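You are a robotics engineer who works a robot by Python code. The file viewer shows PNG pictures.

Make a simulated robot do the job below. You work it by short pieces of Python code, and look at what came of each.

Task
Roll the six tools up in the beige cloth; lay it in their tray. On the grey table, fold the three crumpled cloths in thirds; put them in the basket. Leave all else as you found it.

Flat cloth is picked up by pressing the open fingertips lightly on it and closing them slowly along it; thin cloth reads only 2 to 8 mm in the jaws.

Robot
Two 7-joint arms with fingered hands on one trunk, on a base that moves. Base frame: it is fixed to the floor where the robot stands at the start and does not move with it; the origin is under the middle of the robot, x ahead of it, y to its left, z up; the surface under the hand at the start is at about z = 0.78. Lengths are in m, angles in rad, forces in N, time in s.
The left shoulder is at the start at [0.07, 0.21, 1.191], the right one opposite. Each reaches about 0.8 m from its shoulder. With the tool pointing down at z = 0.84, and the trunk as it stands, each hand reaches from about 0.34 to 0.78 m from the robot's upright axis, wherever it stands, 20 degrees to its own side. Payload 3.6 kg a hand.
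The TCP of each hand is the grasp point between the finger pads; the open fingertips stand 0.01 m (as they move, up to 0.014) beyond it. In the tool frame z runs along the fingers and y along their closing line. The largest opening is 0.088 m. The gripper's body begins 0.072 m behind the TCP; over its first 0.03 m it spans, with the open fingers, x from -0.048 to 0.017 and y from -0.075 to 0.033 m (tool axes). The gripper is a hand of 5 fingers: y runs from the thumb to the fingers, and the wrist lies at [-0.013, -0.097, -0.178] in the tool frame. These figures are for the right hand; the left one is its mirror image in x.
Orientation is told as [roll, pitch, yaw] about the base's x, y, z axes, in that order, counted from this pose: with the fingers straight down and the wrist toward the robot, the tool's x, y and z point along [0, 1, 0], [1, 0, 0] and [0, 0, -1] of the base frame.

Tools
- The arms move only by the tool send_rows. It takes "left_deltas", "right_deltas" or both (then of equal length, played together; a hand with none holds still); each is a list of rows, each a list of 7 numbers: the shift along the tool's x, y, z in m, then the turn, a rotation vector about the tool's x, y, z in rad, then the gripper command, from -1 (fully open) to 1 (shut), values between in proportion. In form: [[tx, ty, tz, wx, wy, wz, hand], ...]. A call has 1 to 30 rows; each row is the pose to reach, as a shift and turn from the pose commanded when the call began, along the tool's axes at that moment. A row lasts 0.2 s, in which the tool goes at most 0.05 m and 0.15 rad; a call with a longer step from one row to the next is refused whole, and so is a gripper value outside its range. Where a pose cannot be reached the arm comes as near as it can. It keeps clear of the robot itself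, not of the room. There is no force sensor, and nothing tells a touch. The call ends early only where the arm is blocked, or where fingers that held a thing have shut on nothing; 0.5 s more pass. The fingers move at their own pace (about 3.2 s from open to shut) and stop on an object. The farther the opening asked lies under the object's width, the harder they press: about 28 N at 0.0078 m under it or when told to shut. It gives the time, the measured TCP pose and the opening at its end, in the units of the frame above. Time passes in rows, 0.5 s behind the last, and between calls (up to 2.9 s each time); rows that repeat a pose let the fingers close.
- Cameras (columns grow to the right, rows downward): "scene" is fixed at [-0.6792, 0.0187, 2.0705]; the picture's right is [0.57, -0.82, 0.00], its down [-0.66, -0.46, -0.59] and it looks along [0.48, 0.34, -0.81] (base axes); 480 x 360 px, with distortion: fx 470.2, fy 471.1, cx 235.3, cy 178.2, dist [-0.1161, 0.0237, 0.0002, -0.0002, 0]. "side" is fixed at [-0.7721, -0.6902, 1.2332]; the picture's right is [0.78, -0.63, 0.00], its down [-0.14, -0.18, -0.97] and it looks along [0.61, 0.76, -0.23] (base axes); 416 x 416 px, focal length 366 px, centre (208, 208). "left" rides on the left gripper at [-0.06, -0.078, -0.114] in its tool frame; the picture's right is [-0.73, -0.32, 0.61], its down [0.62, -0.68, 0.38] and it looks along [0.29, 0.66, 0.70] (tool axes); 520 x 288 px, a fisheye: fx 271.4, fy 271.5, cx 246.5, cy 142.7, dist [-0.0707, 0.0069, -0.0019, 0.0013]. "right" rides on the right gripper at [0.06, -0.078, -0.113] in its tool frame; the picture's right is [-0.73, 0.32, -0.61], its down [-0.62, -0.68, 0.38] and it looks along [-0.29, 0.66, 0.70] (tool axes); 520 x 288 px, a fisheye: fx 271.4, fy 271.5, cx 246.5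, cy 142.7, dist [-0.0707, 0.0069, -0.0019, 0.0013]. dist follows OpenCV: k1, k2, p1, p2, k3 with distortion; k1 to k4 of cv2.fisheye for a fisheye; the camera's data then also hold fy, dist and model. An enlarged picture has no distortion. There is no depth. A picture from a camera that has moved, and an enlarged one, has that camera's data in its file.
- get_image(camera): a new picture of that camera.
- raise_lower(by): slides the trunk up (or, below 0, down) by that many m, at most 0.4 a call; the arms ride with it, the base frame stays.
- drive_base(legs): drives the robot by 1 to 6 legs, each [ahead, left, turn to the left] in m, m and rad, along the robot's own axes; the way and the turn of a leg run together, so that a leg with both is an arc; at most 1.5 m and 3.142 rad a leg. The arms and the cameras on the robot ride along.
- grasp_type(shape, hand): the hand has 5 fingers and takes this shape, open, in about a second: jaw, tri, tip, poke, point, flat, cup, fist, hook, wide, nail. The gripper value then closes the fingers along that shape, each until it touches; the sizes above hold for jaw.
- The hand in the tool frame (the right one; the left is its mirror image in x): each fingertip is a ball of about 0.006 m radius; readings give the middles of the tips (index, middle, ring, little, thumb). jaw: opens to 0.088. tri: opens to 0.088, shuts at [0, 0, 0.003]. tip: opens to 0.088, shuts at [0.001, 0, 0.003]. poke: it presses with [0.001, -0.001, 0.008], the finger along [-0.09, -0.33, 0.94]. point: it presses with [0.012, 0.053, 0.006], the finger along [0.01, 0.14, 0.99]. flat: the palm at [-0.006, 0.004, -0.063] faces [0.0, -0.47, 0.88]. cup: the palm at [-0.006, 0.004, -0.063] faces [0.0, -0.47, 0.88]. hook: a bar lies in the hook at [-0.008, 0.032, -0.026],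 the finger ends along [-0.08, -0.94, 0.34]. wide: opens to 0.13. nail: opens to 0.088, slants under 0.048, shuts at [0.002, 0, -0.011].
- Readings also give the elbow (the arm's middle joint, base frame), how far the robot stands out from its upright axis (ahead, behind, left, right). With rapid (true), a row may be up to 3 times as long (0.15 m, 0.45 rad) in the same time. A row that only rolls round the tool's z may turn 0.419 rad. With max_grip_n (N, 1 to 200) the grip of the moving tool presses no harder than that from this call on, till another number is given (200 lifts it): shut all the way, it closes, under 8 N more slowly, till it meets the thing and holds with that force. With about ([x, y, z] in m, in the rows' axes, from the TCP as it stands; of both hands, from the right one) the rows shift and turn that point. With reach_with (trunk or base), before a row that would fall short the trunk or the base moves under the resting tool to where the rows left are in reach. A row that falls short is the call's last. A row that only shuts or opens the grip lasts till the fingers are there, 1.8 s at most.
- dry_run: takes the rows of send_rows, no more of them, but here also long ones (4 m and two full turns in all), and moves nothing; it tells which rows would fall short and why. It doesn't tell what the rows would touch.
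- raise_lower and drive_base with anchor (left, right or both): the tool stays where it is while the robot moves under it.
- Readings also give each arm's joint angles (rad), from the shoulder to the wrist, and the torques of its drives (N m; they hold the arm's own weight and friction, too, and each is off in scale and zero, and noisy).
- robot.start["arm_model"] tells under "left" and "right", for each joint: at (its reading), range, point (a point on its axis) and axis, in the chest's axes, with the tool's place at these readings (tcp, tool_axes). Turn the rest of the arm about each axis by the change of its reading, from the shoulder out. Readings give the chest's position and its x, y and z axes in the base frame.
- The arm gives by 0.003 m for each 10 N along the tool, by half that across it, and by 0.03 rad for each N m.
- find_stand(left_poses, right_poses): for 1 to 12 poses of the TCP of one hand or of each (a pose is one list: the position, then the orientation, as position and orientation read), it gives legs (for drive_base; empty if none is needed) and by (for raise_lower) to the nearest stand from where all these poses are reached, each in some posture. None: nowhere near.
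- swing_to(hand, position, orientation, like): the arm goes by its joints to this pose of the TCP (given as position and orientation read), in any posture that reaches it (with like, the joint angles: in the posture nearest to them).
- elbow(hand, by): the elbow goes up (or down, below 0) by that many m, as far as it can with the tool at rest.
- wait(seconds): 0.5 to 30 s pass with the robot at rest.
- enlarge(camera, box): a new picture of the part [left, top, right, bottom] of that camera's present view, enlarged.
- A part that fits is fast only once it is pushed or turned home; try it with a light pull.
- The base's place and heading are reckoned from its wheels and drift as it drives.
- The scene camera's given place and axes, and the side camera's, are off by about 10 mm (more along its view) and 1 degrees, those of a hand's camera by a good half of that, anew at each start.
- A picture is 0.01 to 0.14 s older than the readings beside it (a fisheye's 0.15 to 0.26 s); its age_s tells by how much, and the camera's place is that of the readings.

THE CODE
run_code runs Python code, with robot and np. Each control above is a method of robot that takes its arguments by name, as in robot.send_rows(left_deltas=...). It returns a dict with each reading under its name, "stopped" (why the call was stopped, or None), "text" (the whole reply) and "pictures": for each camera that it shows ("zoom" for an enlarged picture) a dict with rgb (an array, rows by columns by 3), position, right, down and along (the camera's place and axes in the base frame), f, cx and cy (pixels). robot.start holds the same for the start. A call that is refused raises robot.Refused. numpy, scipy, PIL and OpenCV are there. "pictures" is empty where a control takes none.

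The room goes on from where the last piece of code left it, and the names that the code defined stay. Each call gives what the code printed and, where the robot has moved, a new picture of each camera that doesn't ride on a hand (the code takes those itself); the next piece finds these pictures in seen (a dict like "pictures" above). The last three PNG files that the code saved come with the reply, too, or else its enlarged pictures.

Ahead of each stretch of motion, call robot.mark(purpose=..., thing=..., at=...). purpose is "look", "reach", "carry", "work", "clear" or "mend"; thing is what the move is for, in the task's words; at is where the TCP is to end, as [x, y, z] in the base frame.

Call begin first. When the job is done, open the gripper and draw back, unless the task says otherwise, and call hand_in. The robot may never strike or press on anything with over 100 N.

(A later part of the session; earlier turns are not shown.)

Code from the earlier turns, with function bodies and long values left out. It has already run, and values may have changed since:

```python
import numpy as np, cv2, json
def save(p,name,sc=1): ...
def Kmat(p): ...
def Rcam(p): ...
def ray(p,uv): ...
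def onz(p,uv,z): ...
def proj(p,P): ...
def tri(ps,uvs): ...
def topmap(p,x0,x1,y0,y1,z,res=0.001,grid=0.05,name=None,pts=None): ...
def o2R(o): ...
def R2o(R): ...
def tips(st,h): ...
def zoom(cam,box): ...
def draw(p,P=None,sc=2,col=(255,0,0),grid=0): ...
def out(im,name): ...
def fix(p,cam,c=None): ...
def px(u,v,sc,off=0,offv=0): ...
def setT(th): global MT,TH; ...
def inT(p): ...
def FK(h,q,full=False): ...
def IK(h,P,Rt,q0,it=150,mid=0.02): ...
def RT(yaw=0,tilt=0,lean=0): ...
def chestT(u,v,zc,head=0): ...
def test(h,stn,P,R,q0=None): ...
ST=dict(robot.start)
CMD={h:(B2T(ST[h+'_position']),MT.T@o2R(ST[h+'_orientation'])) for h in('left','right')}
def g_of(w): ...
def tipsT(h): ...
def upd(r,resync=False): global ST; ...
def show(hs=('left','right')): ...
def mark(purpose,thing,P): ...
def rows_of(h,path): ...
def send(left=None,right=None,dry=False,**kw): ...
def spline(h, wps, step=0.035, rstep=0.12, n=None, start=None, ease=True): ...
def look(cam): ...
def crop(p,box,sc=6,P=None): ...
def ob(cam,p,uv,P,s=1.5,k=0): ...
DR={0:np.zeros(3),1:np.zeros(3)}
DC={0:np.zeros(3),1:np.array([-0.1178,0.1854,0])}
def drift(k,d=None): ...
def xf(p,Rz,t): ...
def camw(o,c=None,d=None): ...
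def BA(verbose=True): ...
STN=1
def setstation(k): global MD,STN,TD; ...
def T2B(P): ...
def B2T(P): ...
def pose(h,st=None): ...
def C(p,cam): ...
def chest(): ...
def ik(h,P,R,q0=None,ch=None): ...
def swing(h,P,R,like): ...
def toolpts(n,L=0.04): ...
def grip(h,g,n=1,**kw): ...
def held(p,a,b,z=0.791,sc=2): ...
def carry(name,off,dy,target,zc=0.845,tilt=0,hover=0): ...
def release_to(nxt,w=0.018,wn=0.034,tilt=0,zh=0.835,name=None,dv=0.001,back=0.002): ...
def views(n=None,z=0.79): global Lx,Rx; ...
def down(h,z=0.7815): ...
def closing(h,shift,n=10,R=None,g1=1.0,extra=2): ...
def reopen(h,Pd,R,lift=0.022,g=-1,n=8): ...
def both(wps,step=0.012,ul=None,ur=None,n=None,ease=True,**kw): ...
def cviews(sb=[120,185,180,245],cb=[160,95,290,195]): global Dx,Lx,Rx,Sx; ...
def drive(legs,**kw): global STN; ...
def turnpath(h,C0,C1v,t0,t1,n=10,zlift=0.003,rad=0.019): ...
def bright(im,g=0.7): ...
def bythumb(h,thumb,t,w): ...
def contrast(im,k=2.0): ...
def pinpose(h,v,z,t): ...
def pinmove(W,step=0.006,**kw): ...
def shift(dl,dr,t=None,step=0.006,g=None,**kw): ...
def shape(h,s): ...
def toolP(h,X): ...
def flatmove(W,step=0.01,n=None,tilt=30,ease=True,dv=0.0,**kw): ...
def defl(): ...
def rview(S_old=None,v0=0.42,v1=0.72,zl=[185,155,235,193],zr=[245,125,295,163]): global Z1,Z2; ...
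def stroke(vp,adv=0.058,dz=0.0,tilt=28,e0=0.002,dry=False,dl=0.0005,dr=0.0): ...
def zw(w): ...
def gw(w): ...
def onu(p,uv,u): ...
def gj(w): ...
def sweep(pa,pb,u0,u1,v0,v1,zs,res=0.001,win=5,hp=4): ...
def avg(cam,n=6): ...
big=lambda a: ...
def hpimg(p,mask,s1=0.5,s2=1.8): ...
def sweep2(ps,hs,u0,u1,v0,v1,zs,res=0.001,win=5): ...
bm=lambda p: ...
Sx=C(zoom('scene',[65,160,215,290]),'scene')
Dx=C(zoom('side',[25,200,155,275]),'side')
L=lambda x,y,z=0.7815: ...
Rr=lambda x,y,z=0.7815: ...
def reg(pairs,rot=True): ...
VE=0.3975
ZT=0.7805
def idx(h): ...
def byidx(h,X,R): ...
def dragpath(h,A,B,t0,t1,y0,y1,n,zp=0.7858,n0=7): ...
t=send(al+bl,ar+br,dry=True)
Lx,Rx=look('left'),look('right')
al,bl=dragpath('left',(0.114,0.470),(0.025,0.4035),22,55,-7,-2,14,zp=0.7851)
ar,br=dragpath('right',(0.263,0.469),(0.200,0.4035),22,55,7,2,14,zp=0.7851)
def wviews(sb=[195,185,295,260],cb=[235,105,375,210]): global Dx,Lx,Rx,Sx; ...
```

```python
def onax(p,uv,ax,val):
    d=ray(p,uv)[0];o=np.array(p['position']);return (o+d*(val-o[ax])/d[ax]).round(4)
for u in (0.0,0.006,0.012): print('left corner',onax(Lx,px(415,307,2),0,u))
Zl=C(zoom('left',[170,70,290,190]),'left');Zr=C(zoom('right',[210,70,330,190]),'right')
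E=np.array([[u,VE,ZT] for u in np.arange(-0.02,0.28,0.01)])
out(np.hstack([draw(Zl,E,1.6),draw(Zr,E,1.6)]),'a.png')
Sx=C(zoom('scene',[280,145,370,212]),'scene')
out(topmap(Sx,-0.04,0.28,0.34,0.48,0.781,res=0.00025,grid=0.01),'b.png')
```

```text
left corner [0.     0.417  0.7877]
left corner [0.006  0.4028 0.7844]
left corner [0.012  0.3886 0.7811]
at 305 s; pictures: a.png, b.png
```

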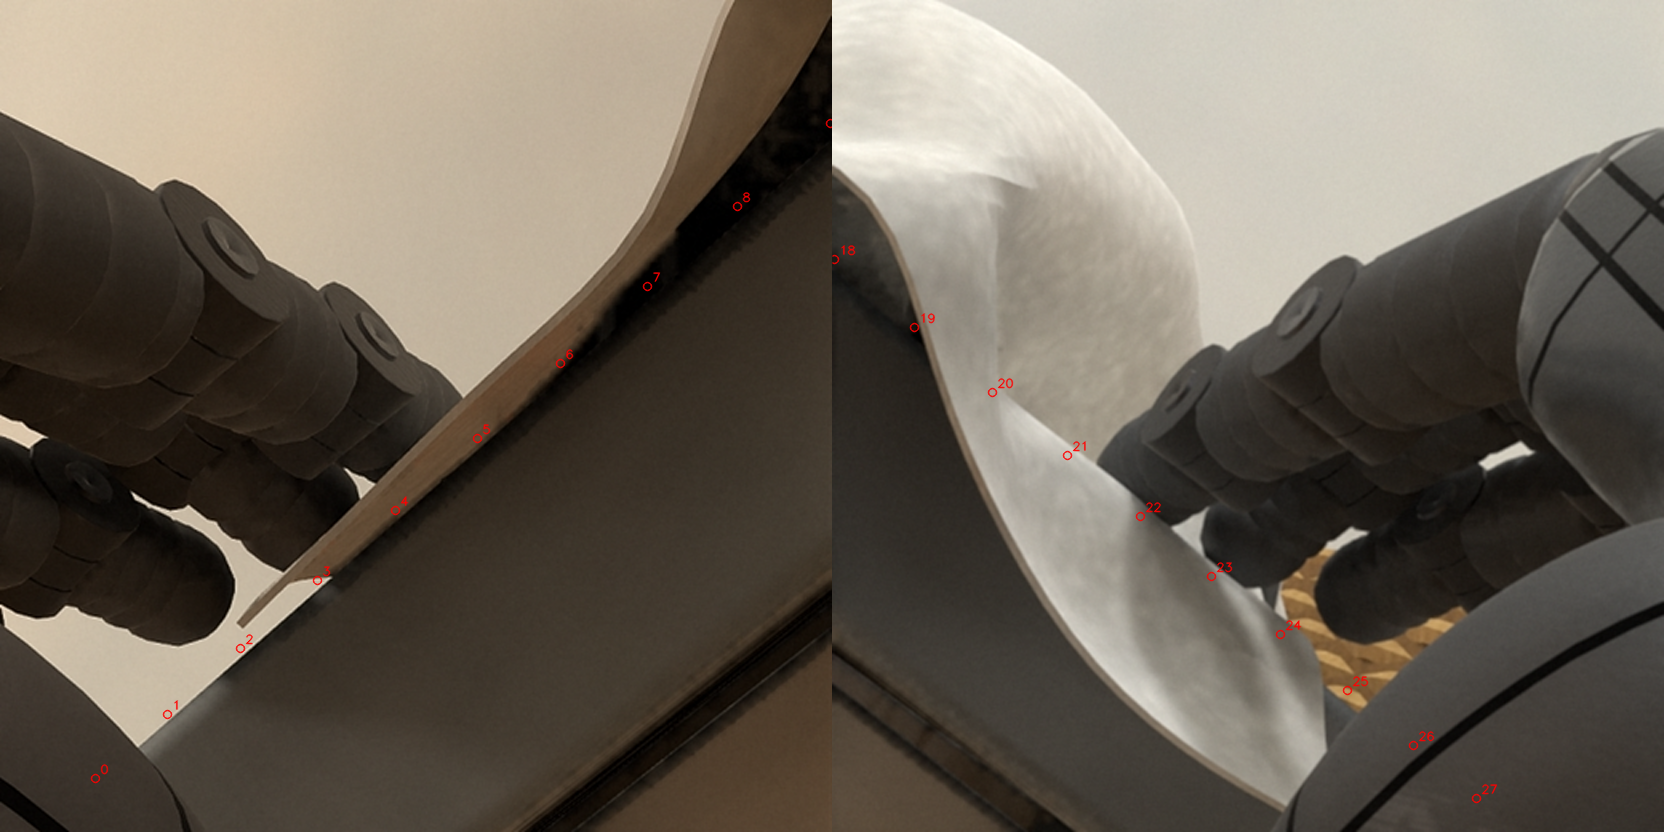

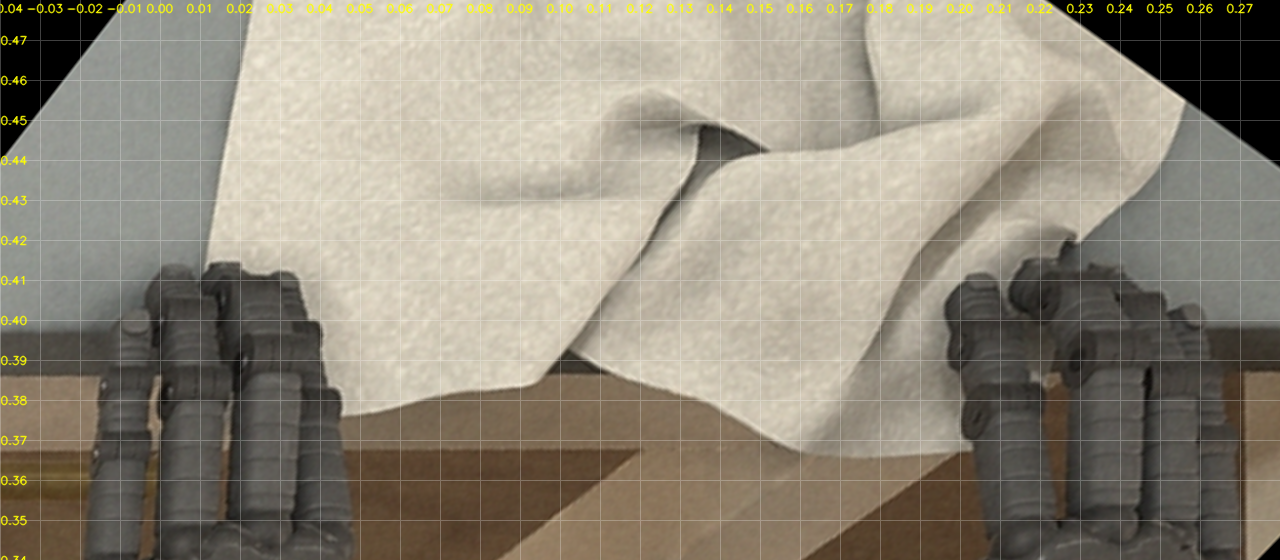

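```python
def zj(w): return 0.0025
def edgepinch(h,u,yaw,w0,tilt=55,vt=0.388,zf=0.7905,start=None,dw=0.0052,hold=4,vstart=None):
    R=RT(yaw,tilt);c,s=np.cos(np.radians(tilt)),np.sin(np.radians(tilt))
    P0=CMD[h][0] if start is None else start[0]
    th0=P0+R@np.array([0,-w0/2-0.006,0.001]);p=[]
    ws=list(np.arange(w0,0,-dw))+[0.0]
    for w in ws:
        f=np.clip((w0-w)/max(w0-0.036,1e-3),0,1);f=f*f*(3-2*f)
        z=zf-(w+0.012)*s-0.003*np.clip((0.012-w)/0.012,0,1)
        v=th0[1]+(vt-th0[1])*f-0.002*np.clip((0.012-w)/0.012,0,1)
        T=np.array([th0[0]+(u-th0[0])*f,v,z])
        p.append((T-R@np.array([0,-w/2-0.006,0.002]),R,gj(w)))
    return p+[p[-1]]*hold
pl=edgepinch('left',0.024,-2,0.088);pr=edgepinch('right',0.205,2,0.088)
print([x[0].round(3).tolist() for x in pl[::3]],len(pl))
mark('reach','white cloth',pl[-1][0])
r=send(pl,pr,max_grip_n=12)
show();print(tipsT('left').round(4),tipsT('right').round(4),ST['left_fingertips'],ST['right_fingertips'])
wviews()
```

```text
[[0.019, 0.373, 0.751], [0.02, 0.377, 0.757], [0.023, 0.391, 0.763], [0.024, 0.4, 0.77], [0.024, 0.397, 0.776], [0.024, 0.392, 0.782], [0.024, 0.388, 0.784], [0.024, 0.388, 0.784]] 22
left [0.0235 0.3874 0.7862] err mm [-0.6 -0.4  2.5] deg [ 0.3 -0.1  0.1] w 0.0 q [0.367, 0.454, -1.351, 1.581, -1.269, -1.187, 1.932] tq [3.13, 2.52, 0.64, 2.45, 0.54, 0.18, -0.14] elb [-0.24  0.07  0.92]
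right [0.2039 0.3874 0.7842] err mm [-1.  -0.4  0.5] deg [ 0.  -0.1  0.2] w 0.0044 q [-0.202, 0.211, -0.428, 1.66, -1.932, -0.464, 2.068] tq [2.46, -0.37, -1.24, 8.01, -0.32, -0.43, 0.0] elb [ 0.34 -0.07  0.89]
t 310.1 chest [ 0.081 -0.104  1.19 ] stopped None
[[ 2.710e-02  3.921e-01  7.876e-01]
 [ 1.410e-02  3.942e-01  7.862e-01]
 [ 3.000e-04  3.876e-01  7.857e-01]
 [-1.350e-02  3.812e-01  7.936e-01]
 [ 2.340e-02  3.863e-01  7.775e-01]] [[0.1975 0.3935 0.7885]
 [0.2133 0.3945 0.7884]
 [0.227  0.3898 0.7857]
 [0.2406 0.3831 0.7934]
 [0.2031 0.3849 0.7807]] [[-0.0035, 0.0039, 0.0032], [0.0096, 0.0037, 0.0053], [0.0232, -0.0007, -0.0002], [0.0367, 0.0019, -0.0104], [0.0001, -0.0078, 0.0041]] [[0.0062, 0.0072, 0.0027], [-0.0097, 0.0073, 0.0031], [-0.0232, 0.0021, 0.0004], [-0.0365, 0.0042, -0.0099], [0.0009, -0.0043, 0.0]]
at 310 s; pictures: scene, side, a.png, b.png, c.png
```

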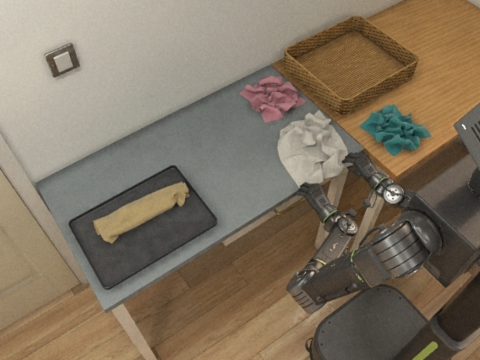

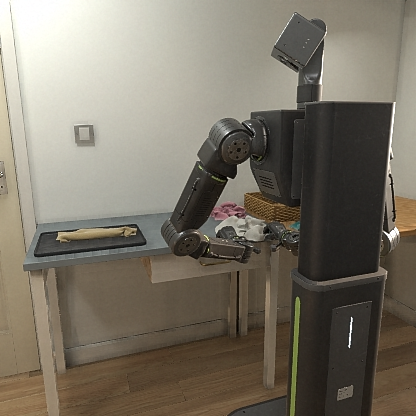

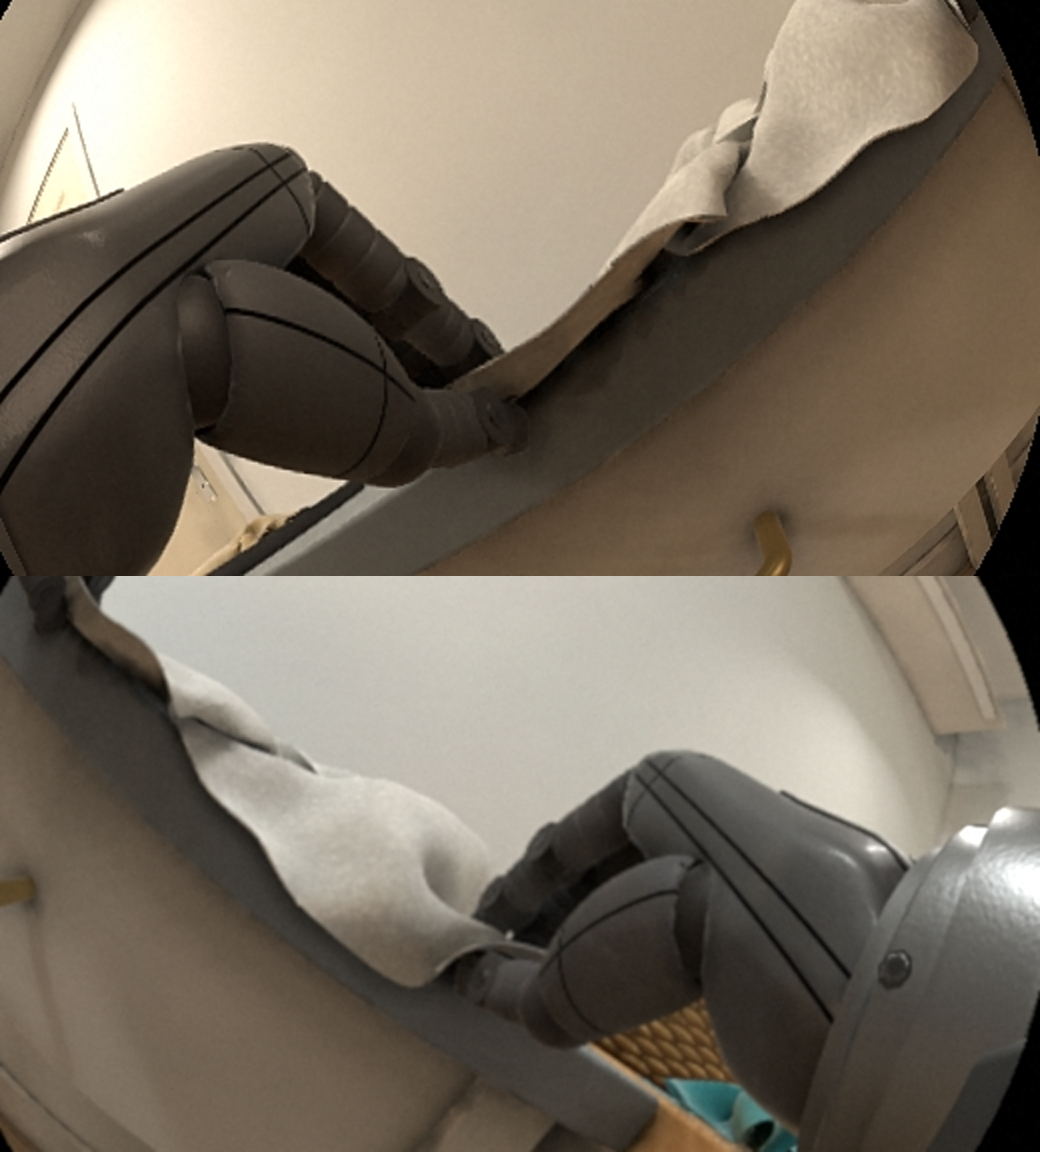

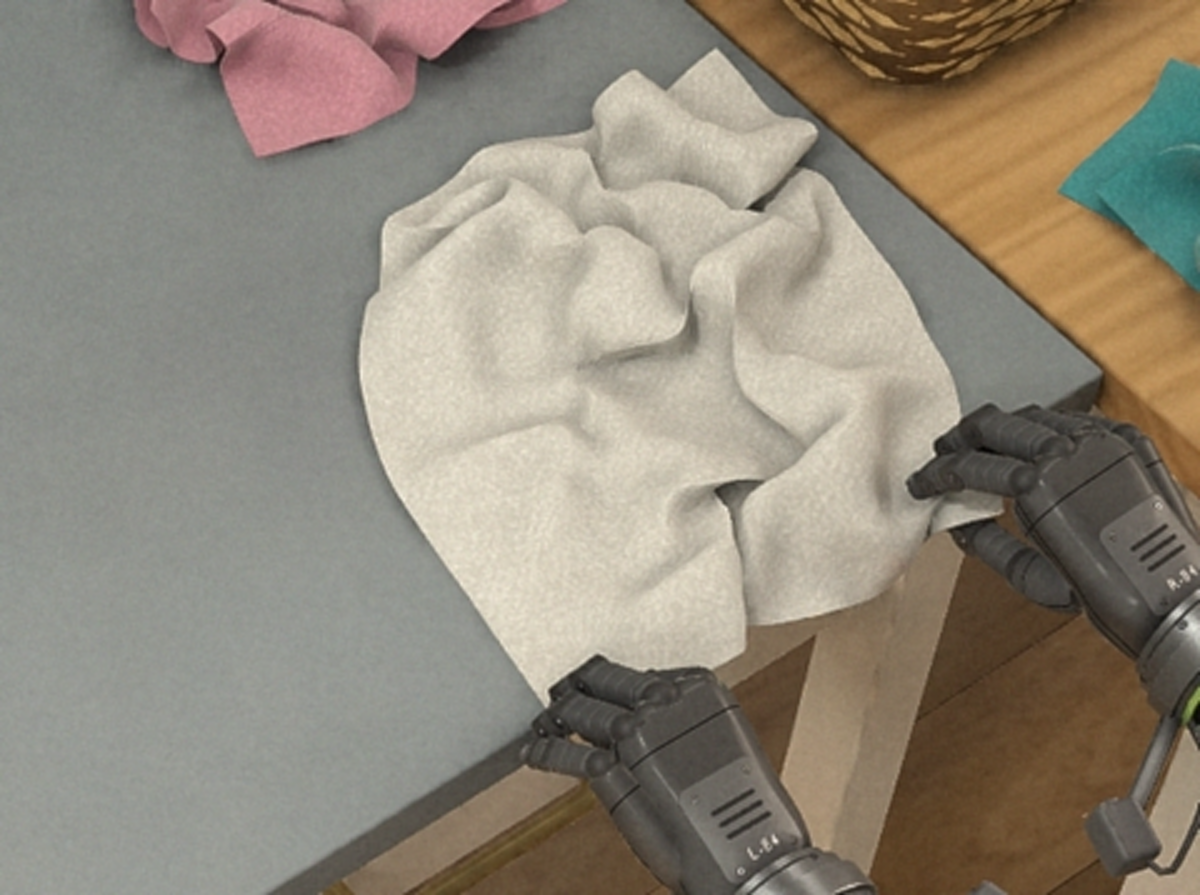

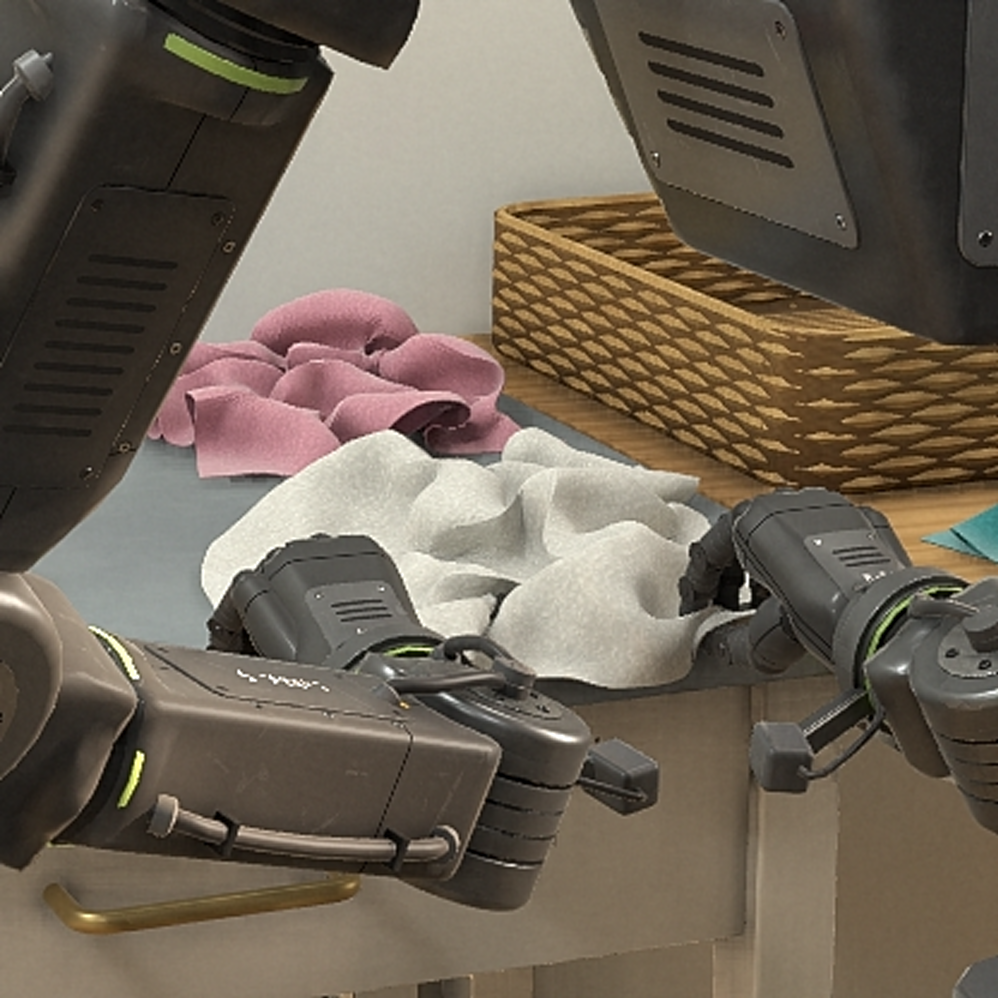

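```python
mark('work','white cloth',[-0.05,0.47,1.12])
pl=spline('left',[([0.020,0.388,0.81],RT(-2,55),1),([-0.015,0.42,0.90],RT(0,52),1)],step=0.02)
pr=spline('right',[([0.205,0.388,0.81],RT(2,55),1),([0.205,0.42,0.90],RT(0,52),1)],n=len(pl))
r=send(pl,pr)
show();wviews(sb=[190,160,300,260],cb=[235,85,385,197])
```

```text
left [-0.0151  0.4197  0.8997] err mm [-0.1 -0.3 -0.3] deg [ 0.4 -0.1 -0.3] w 0.0 q [0.476, 0.634, -1.215, 1.981, -0.908, -1.182, 1.59] tq [6.15, 2.58, 2.46, 4.14, -0.56, 0.01, -0.06] elb [-0.29  0.09  0.96]
right [0.2041 0.4199 0.9004] err mm [-0.9 -0.1  0.4] deg [0.2 0.1 0.1] w 0.0048 q [-0.096, 0.255, -0.433, 2.021, -0.946, -0.572, 1.08] tq [3.39, 0.01, -0.6, 8.0, -0.4, 0.26, -0.01] elb [ 0.36 -0.04  0.89]
t 313.4 chest [ 0.08  -0.103  1.19 ] stopped None
at 313 s; pictures: scene, side, a.png, b.png, c.png
```

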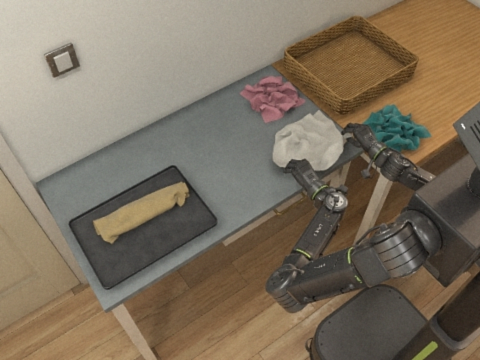

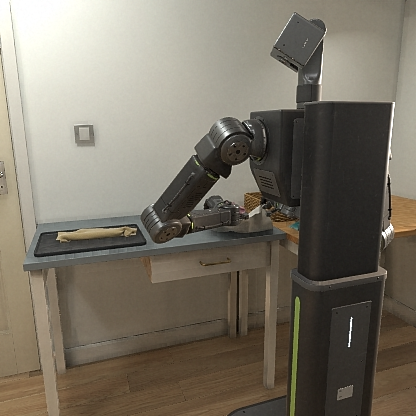

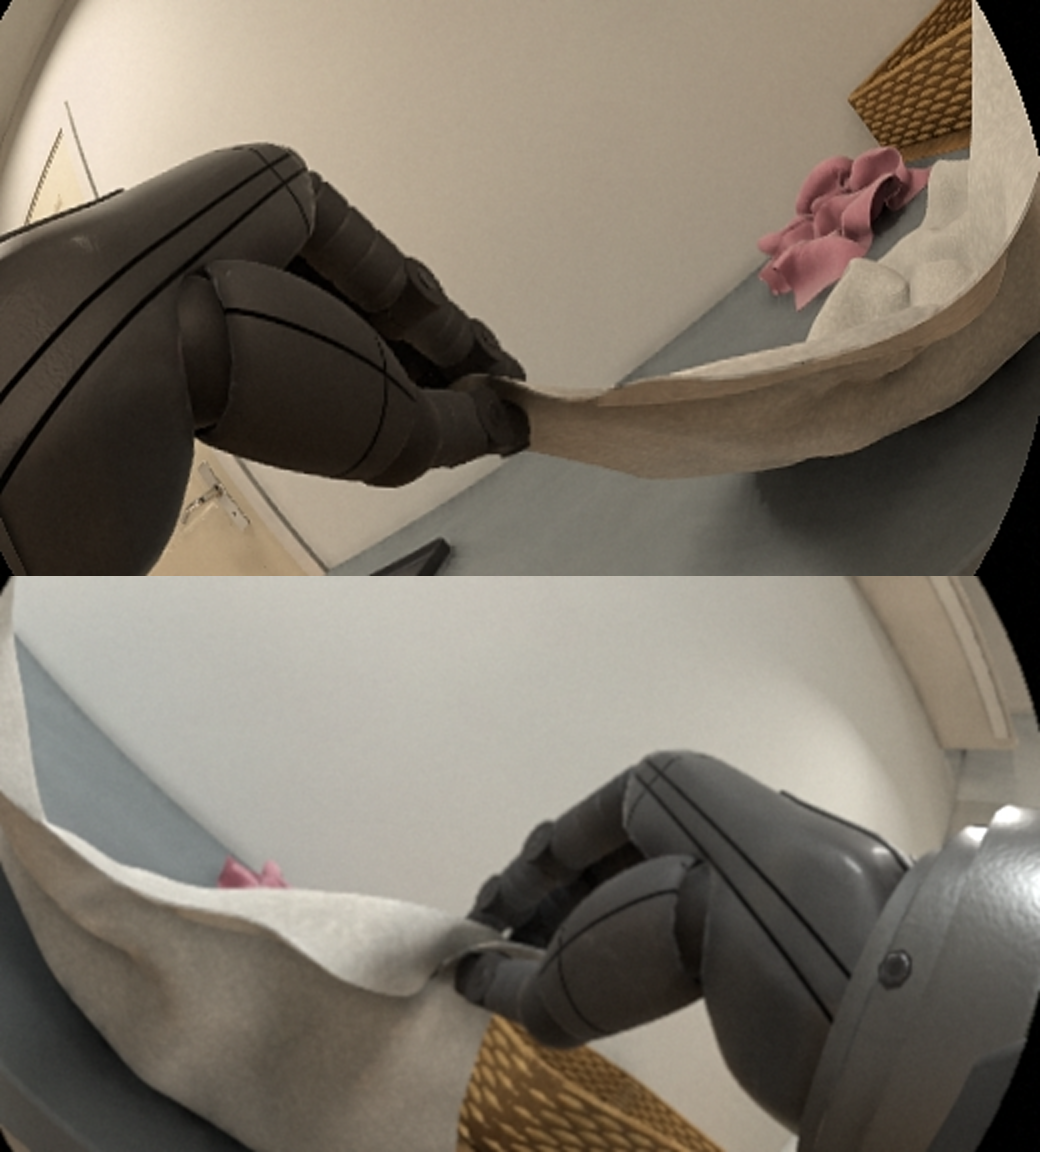

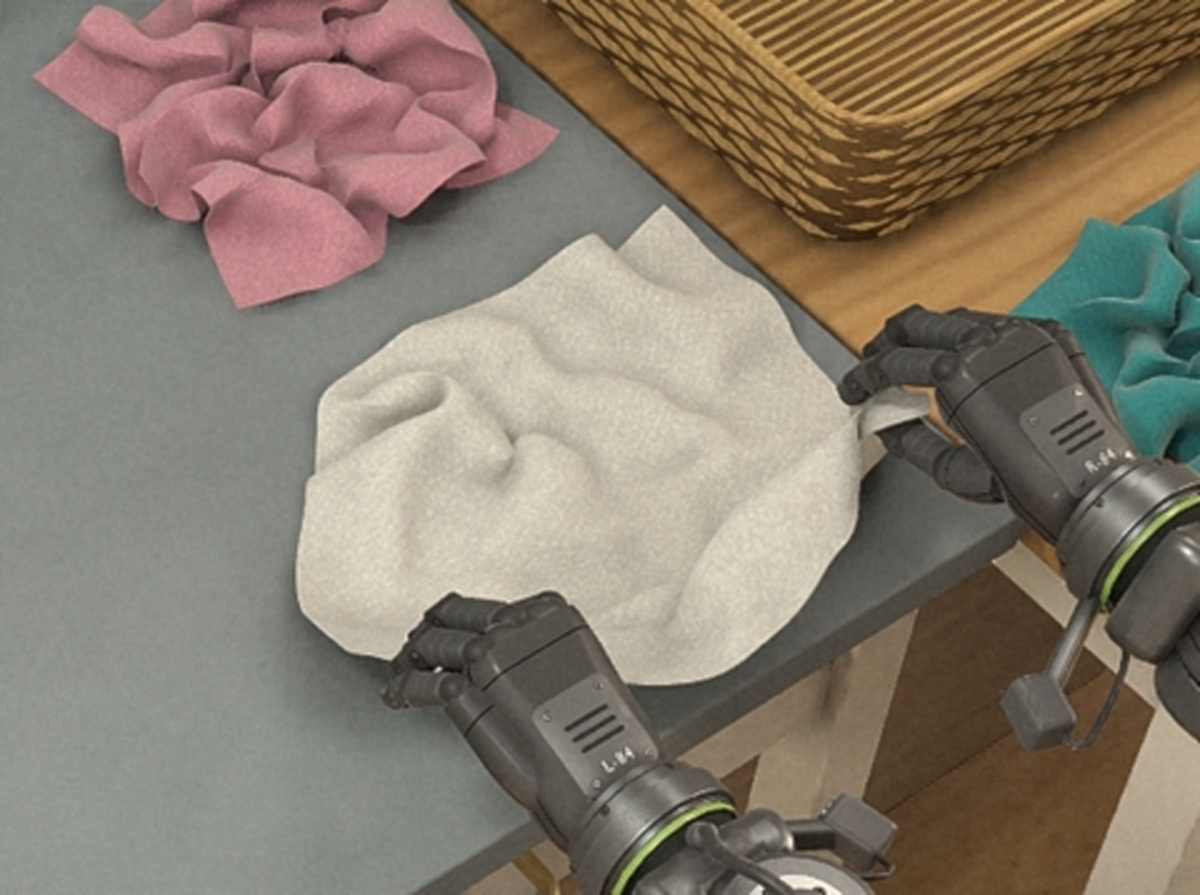

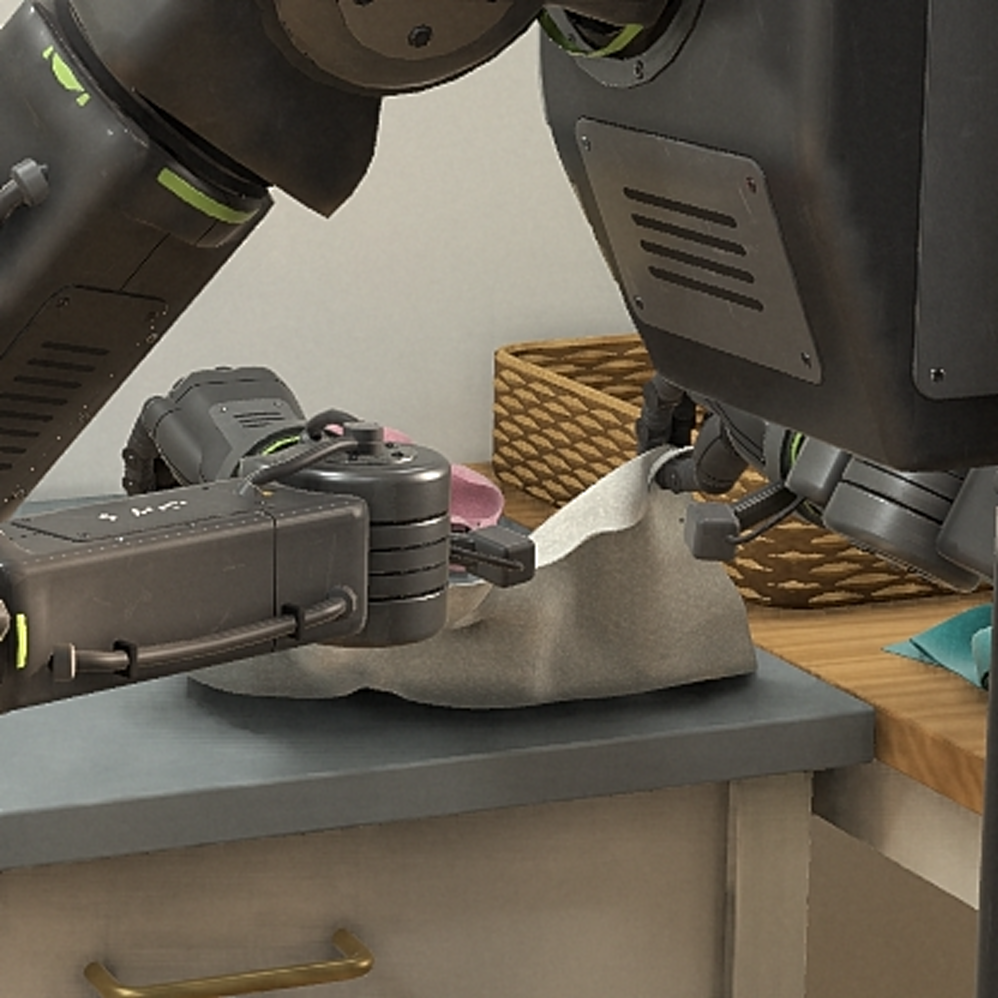

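```python
pl=spline('left',[([-0.04,0.46,1.02],RT(0,52),1),([-0.052,0.48,1.11],RT(0,52),1)],step=0.025)
pr=spline('right',[([0.198,0.46,1.02],RT(0,52),1),([0.193,0.48,1.11],RT(0,52),1)],n=len(pl))
t=send(pl,pr,dry=True);print(t[:200])
if t.startswith('every'): r=send(pl,pr)
show();wviews(sb=[185,130,300,250],cb=[225,45,395,190])
```

```text
every row is in reach
left fingertips at the last pose, as now bent (base frame): [[0.124, 0.475, 1.111], [0.11, 0.478, 1.108], [0.096, 0.478, 1.109], [0.082, 0.476, 1.117], [0.117, 0.47, 1.102]]
righ
left [-0.0527  0.4801  1.1094] err mm [-0.7  0.1 -0.6] deg [ 0.2 -0.1  0.2] w 0.0 q [0.894, 0.724, -0.969, 2.197, -0.225, -1.279, 1.189] tq [8.44, 3.63, 3.39, 2.29, -0.46, 0.3, -0.1] elb [-0.32  0.16  1.05]
right [0.1916 0.4794 1.1104] err mm [-1.4 -0.6  0.4] deg [0.1 0.  0.2] w 0.0048 q [0.497, 0.262, -0.475, 2.192, -0.321, -1.159, 0.592] tq [7.99, -0.54, 0.66, 5.89, -0.41, 0.45, -0.02] elb [0.36 0.13 0.94]
t 316.2 chest [ 0.08  -0.102  1.19 ] stopped None
at 317 s; pictures: scene, side, a.png, b.png, c.png
```

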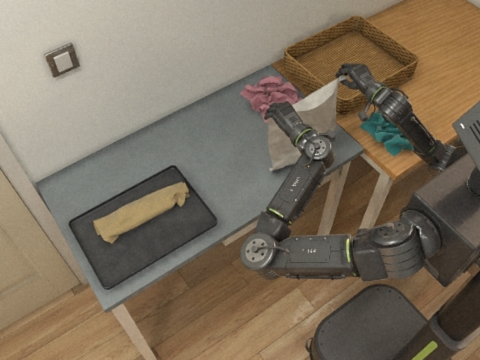

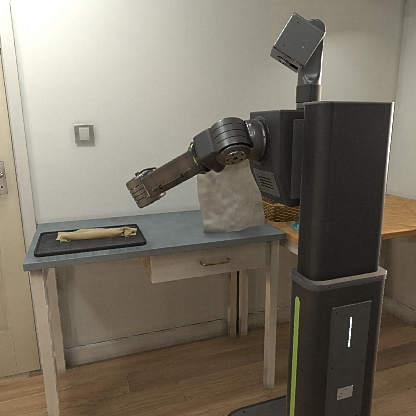

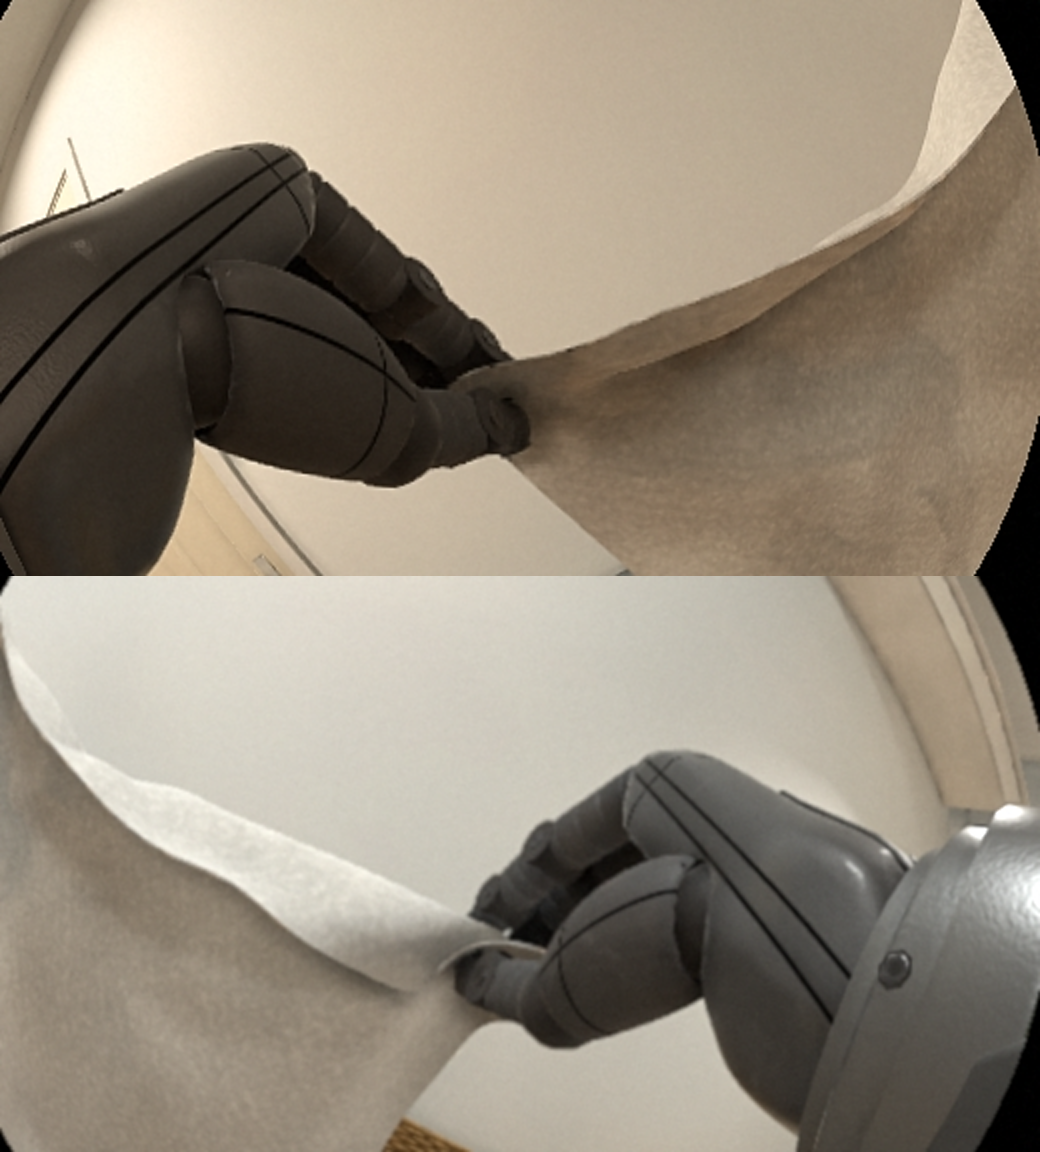

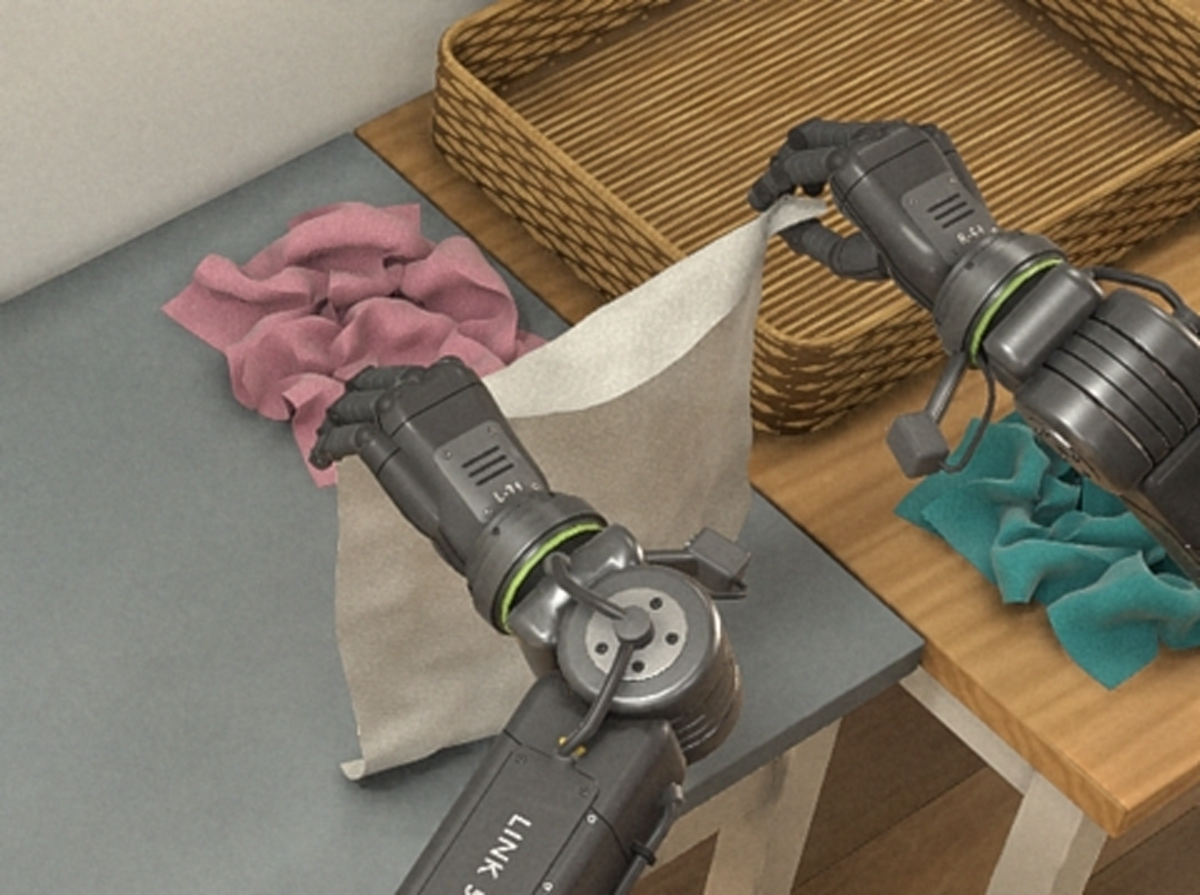

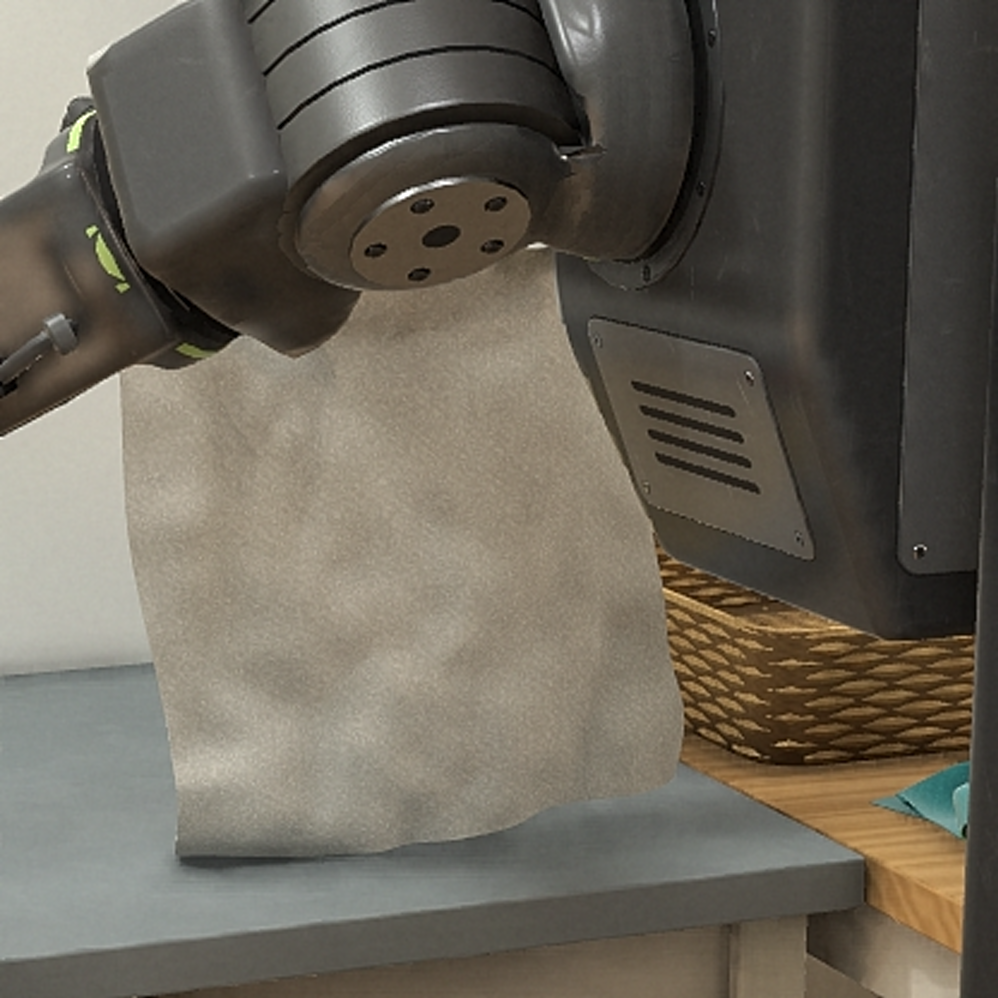

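```python
def planemap(p,u0,u1,z0,z1,v,res=0.0005,grid=0.02):
    xs=np.arange(u0,u1,res);zs=np.arange(z1,z0,-res);X,Z=np.meshgrid(xs,zs)
    uv=proj(p,np.c_[X.ravel(),np.full(X.size,v),Z.ravel()]).astype(np.float32)
    im=cv2.remap(np.ascontiguousarray(p['rgb']).astype(np.uint8),uv[:,0].reshape(X.shape),uv[:,1].reshape(X.shape),cv2.INTER_CUBIC);ov=im.copy()
    gx=np.arange(np.ceil(u0/grid)*grid,u1,grid);gz=np.arange(np.ceil(z0/grid)*grid,z1,grid)
    for x in gx: cv2.line(ov,(int(round((x-u0)/res)),0),(int(round((x-u0)/res)),im.shape[0]),(255,255,255),1)
    for z in gz: cv2.line(ov,(0,int(round((z1-z)/res))),(im.shape[1],int(round((z1-z)/res))),(255,255,255),1)
    im=cv2.addWeighted(ov,0.25,im,0.75,0)
    for x in gx: cv2.putText(im,'%.2f'%x,(int((x-u0)/res)-14,12),cv2.FONT_HERSHEY_SIMPLEX,0.36,(255,255,0),1,cv2.LINE_AA)
    for z in gz: cv2.putText(im,'%.2f'%z,(0,int((z1-z)/res)+4),cv2.FONT_HERSHEY_SIMPLEX,0.38,(255,255,0),1,cv2.LINE_AA)
    return im
out(np.hstack([planemap(Dx,-0.12,0.30,0.76,1.15,0.485),planemap(Sx,-0.12,0.30,0.76,1.15,0.485)]),'a.png')
Z=C(zoom('scene',[258,140,318,185]),'scene');out(draw(Z,None,2),'b.png')
print(tri([Dx,Sx],[px(177,855,2.4),px(366,775,2.5)]))
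```

```text
(array([-0.02305306,  0.50687929,  0.78763539]), [0.0047, 0.0047])
at 317 s; pictures: a.png, b.png
```

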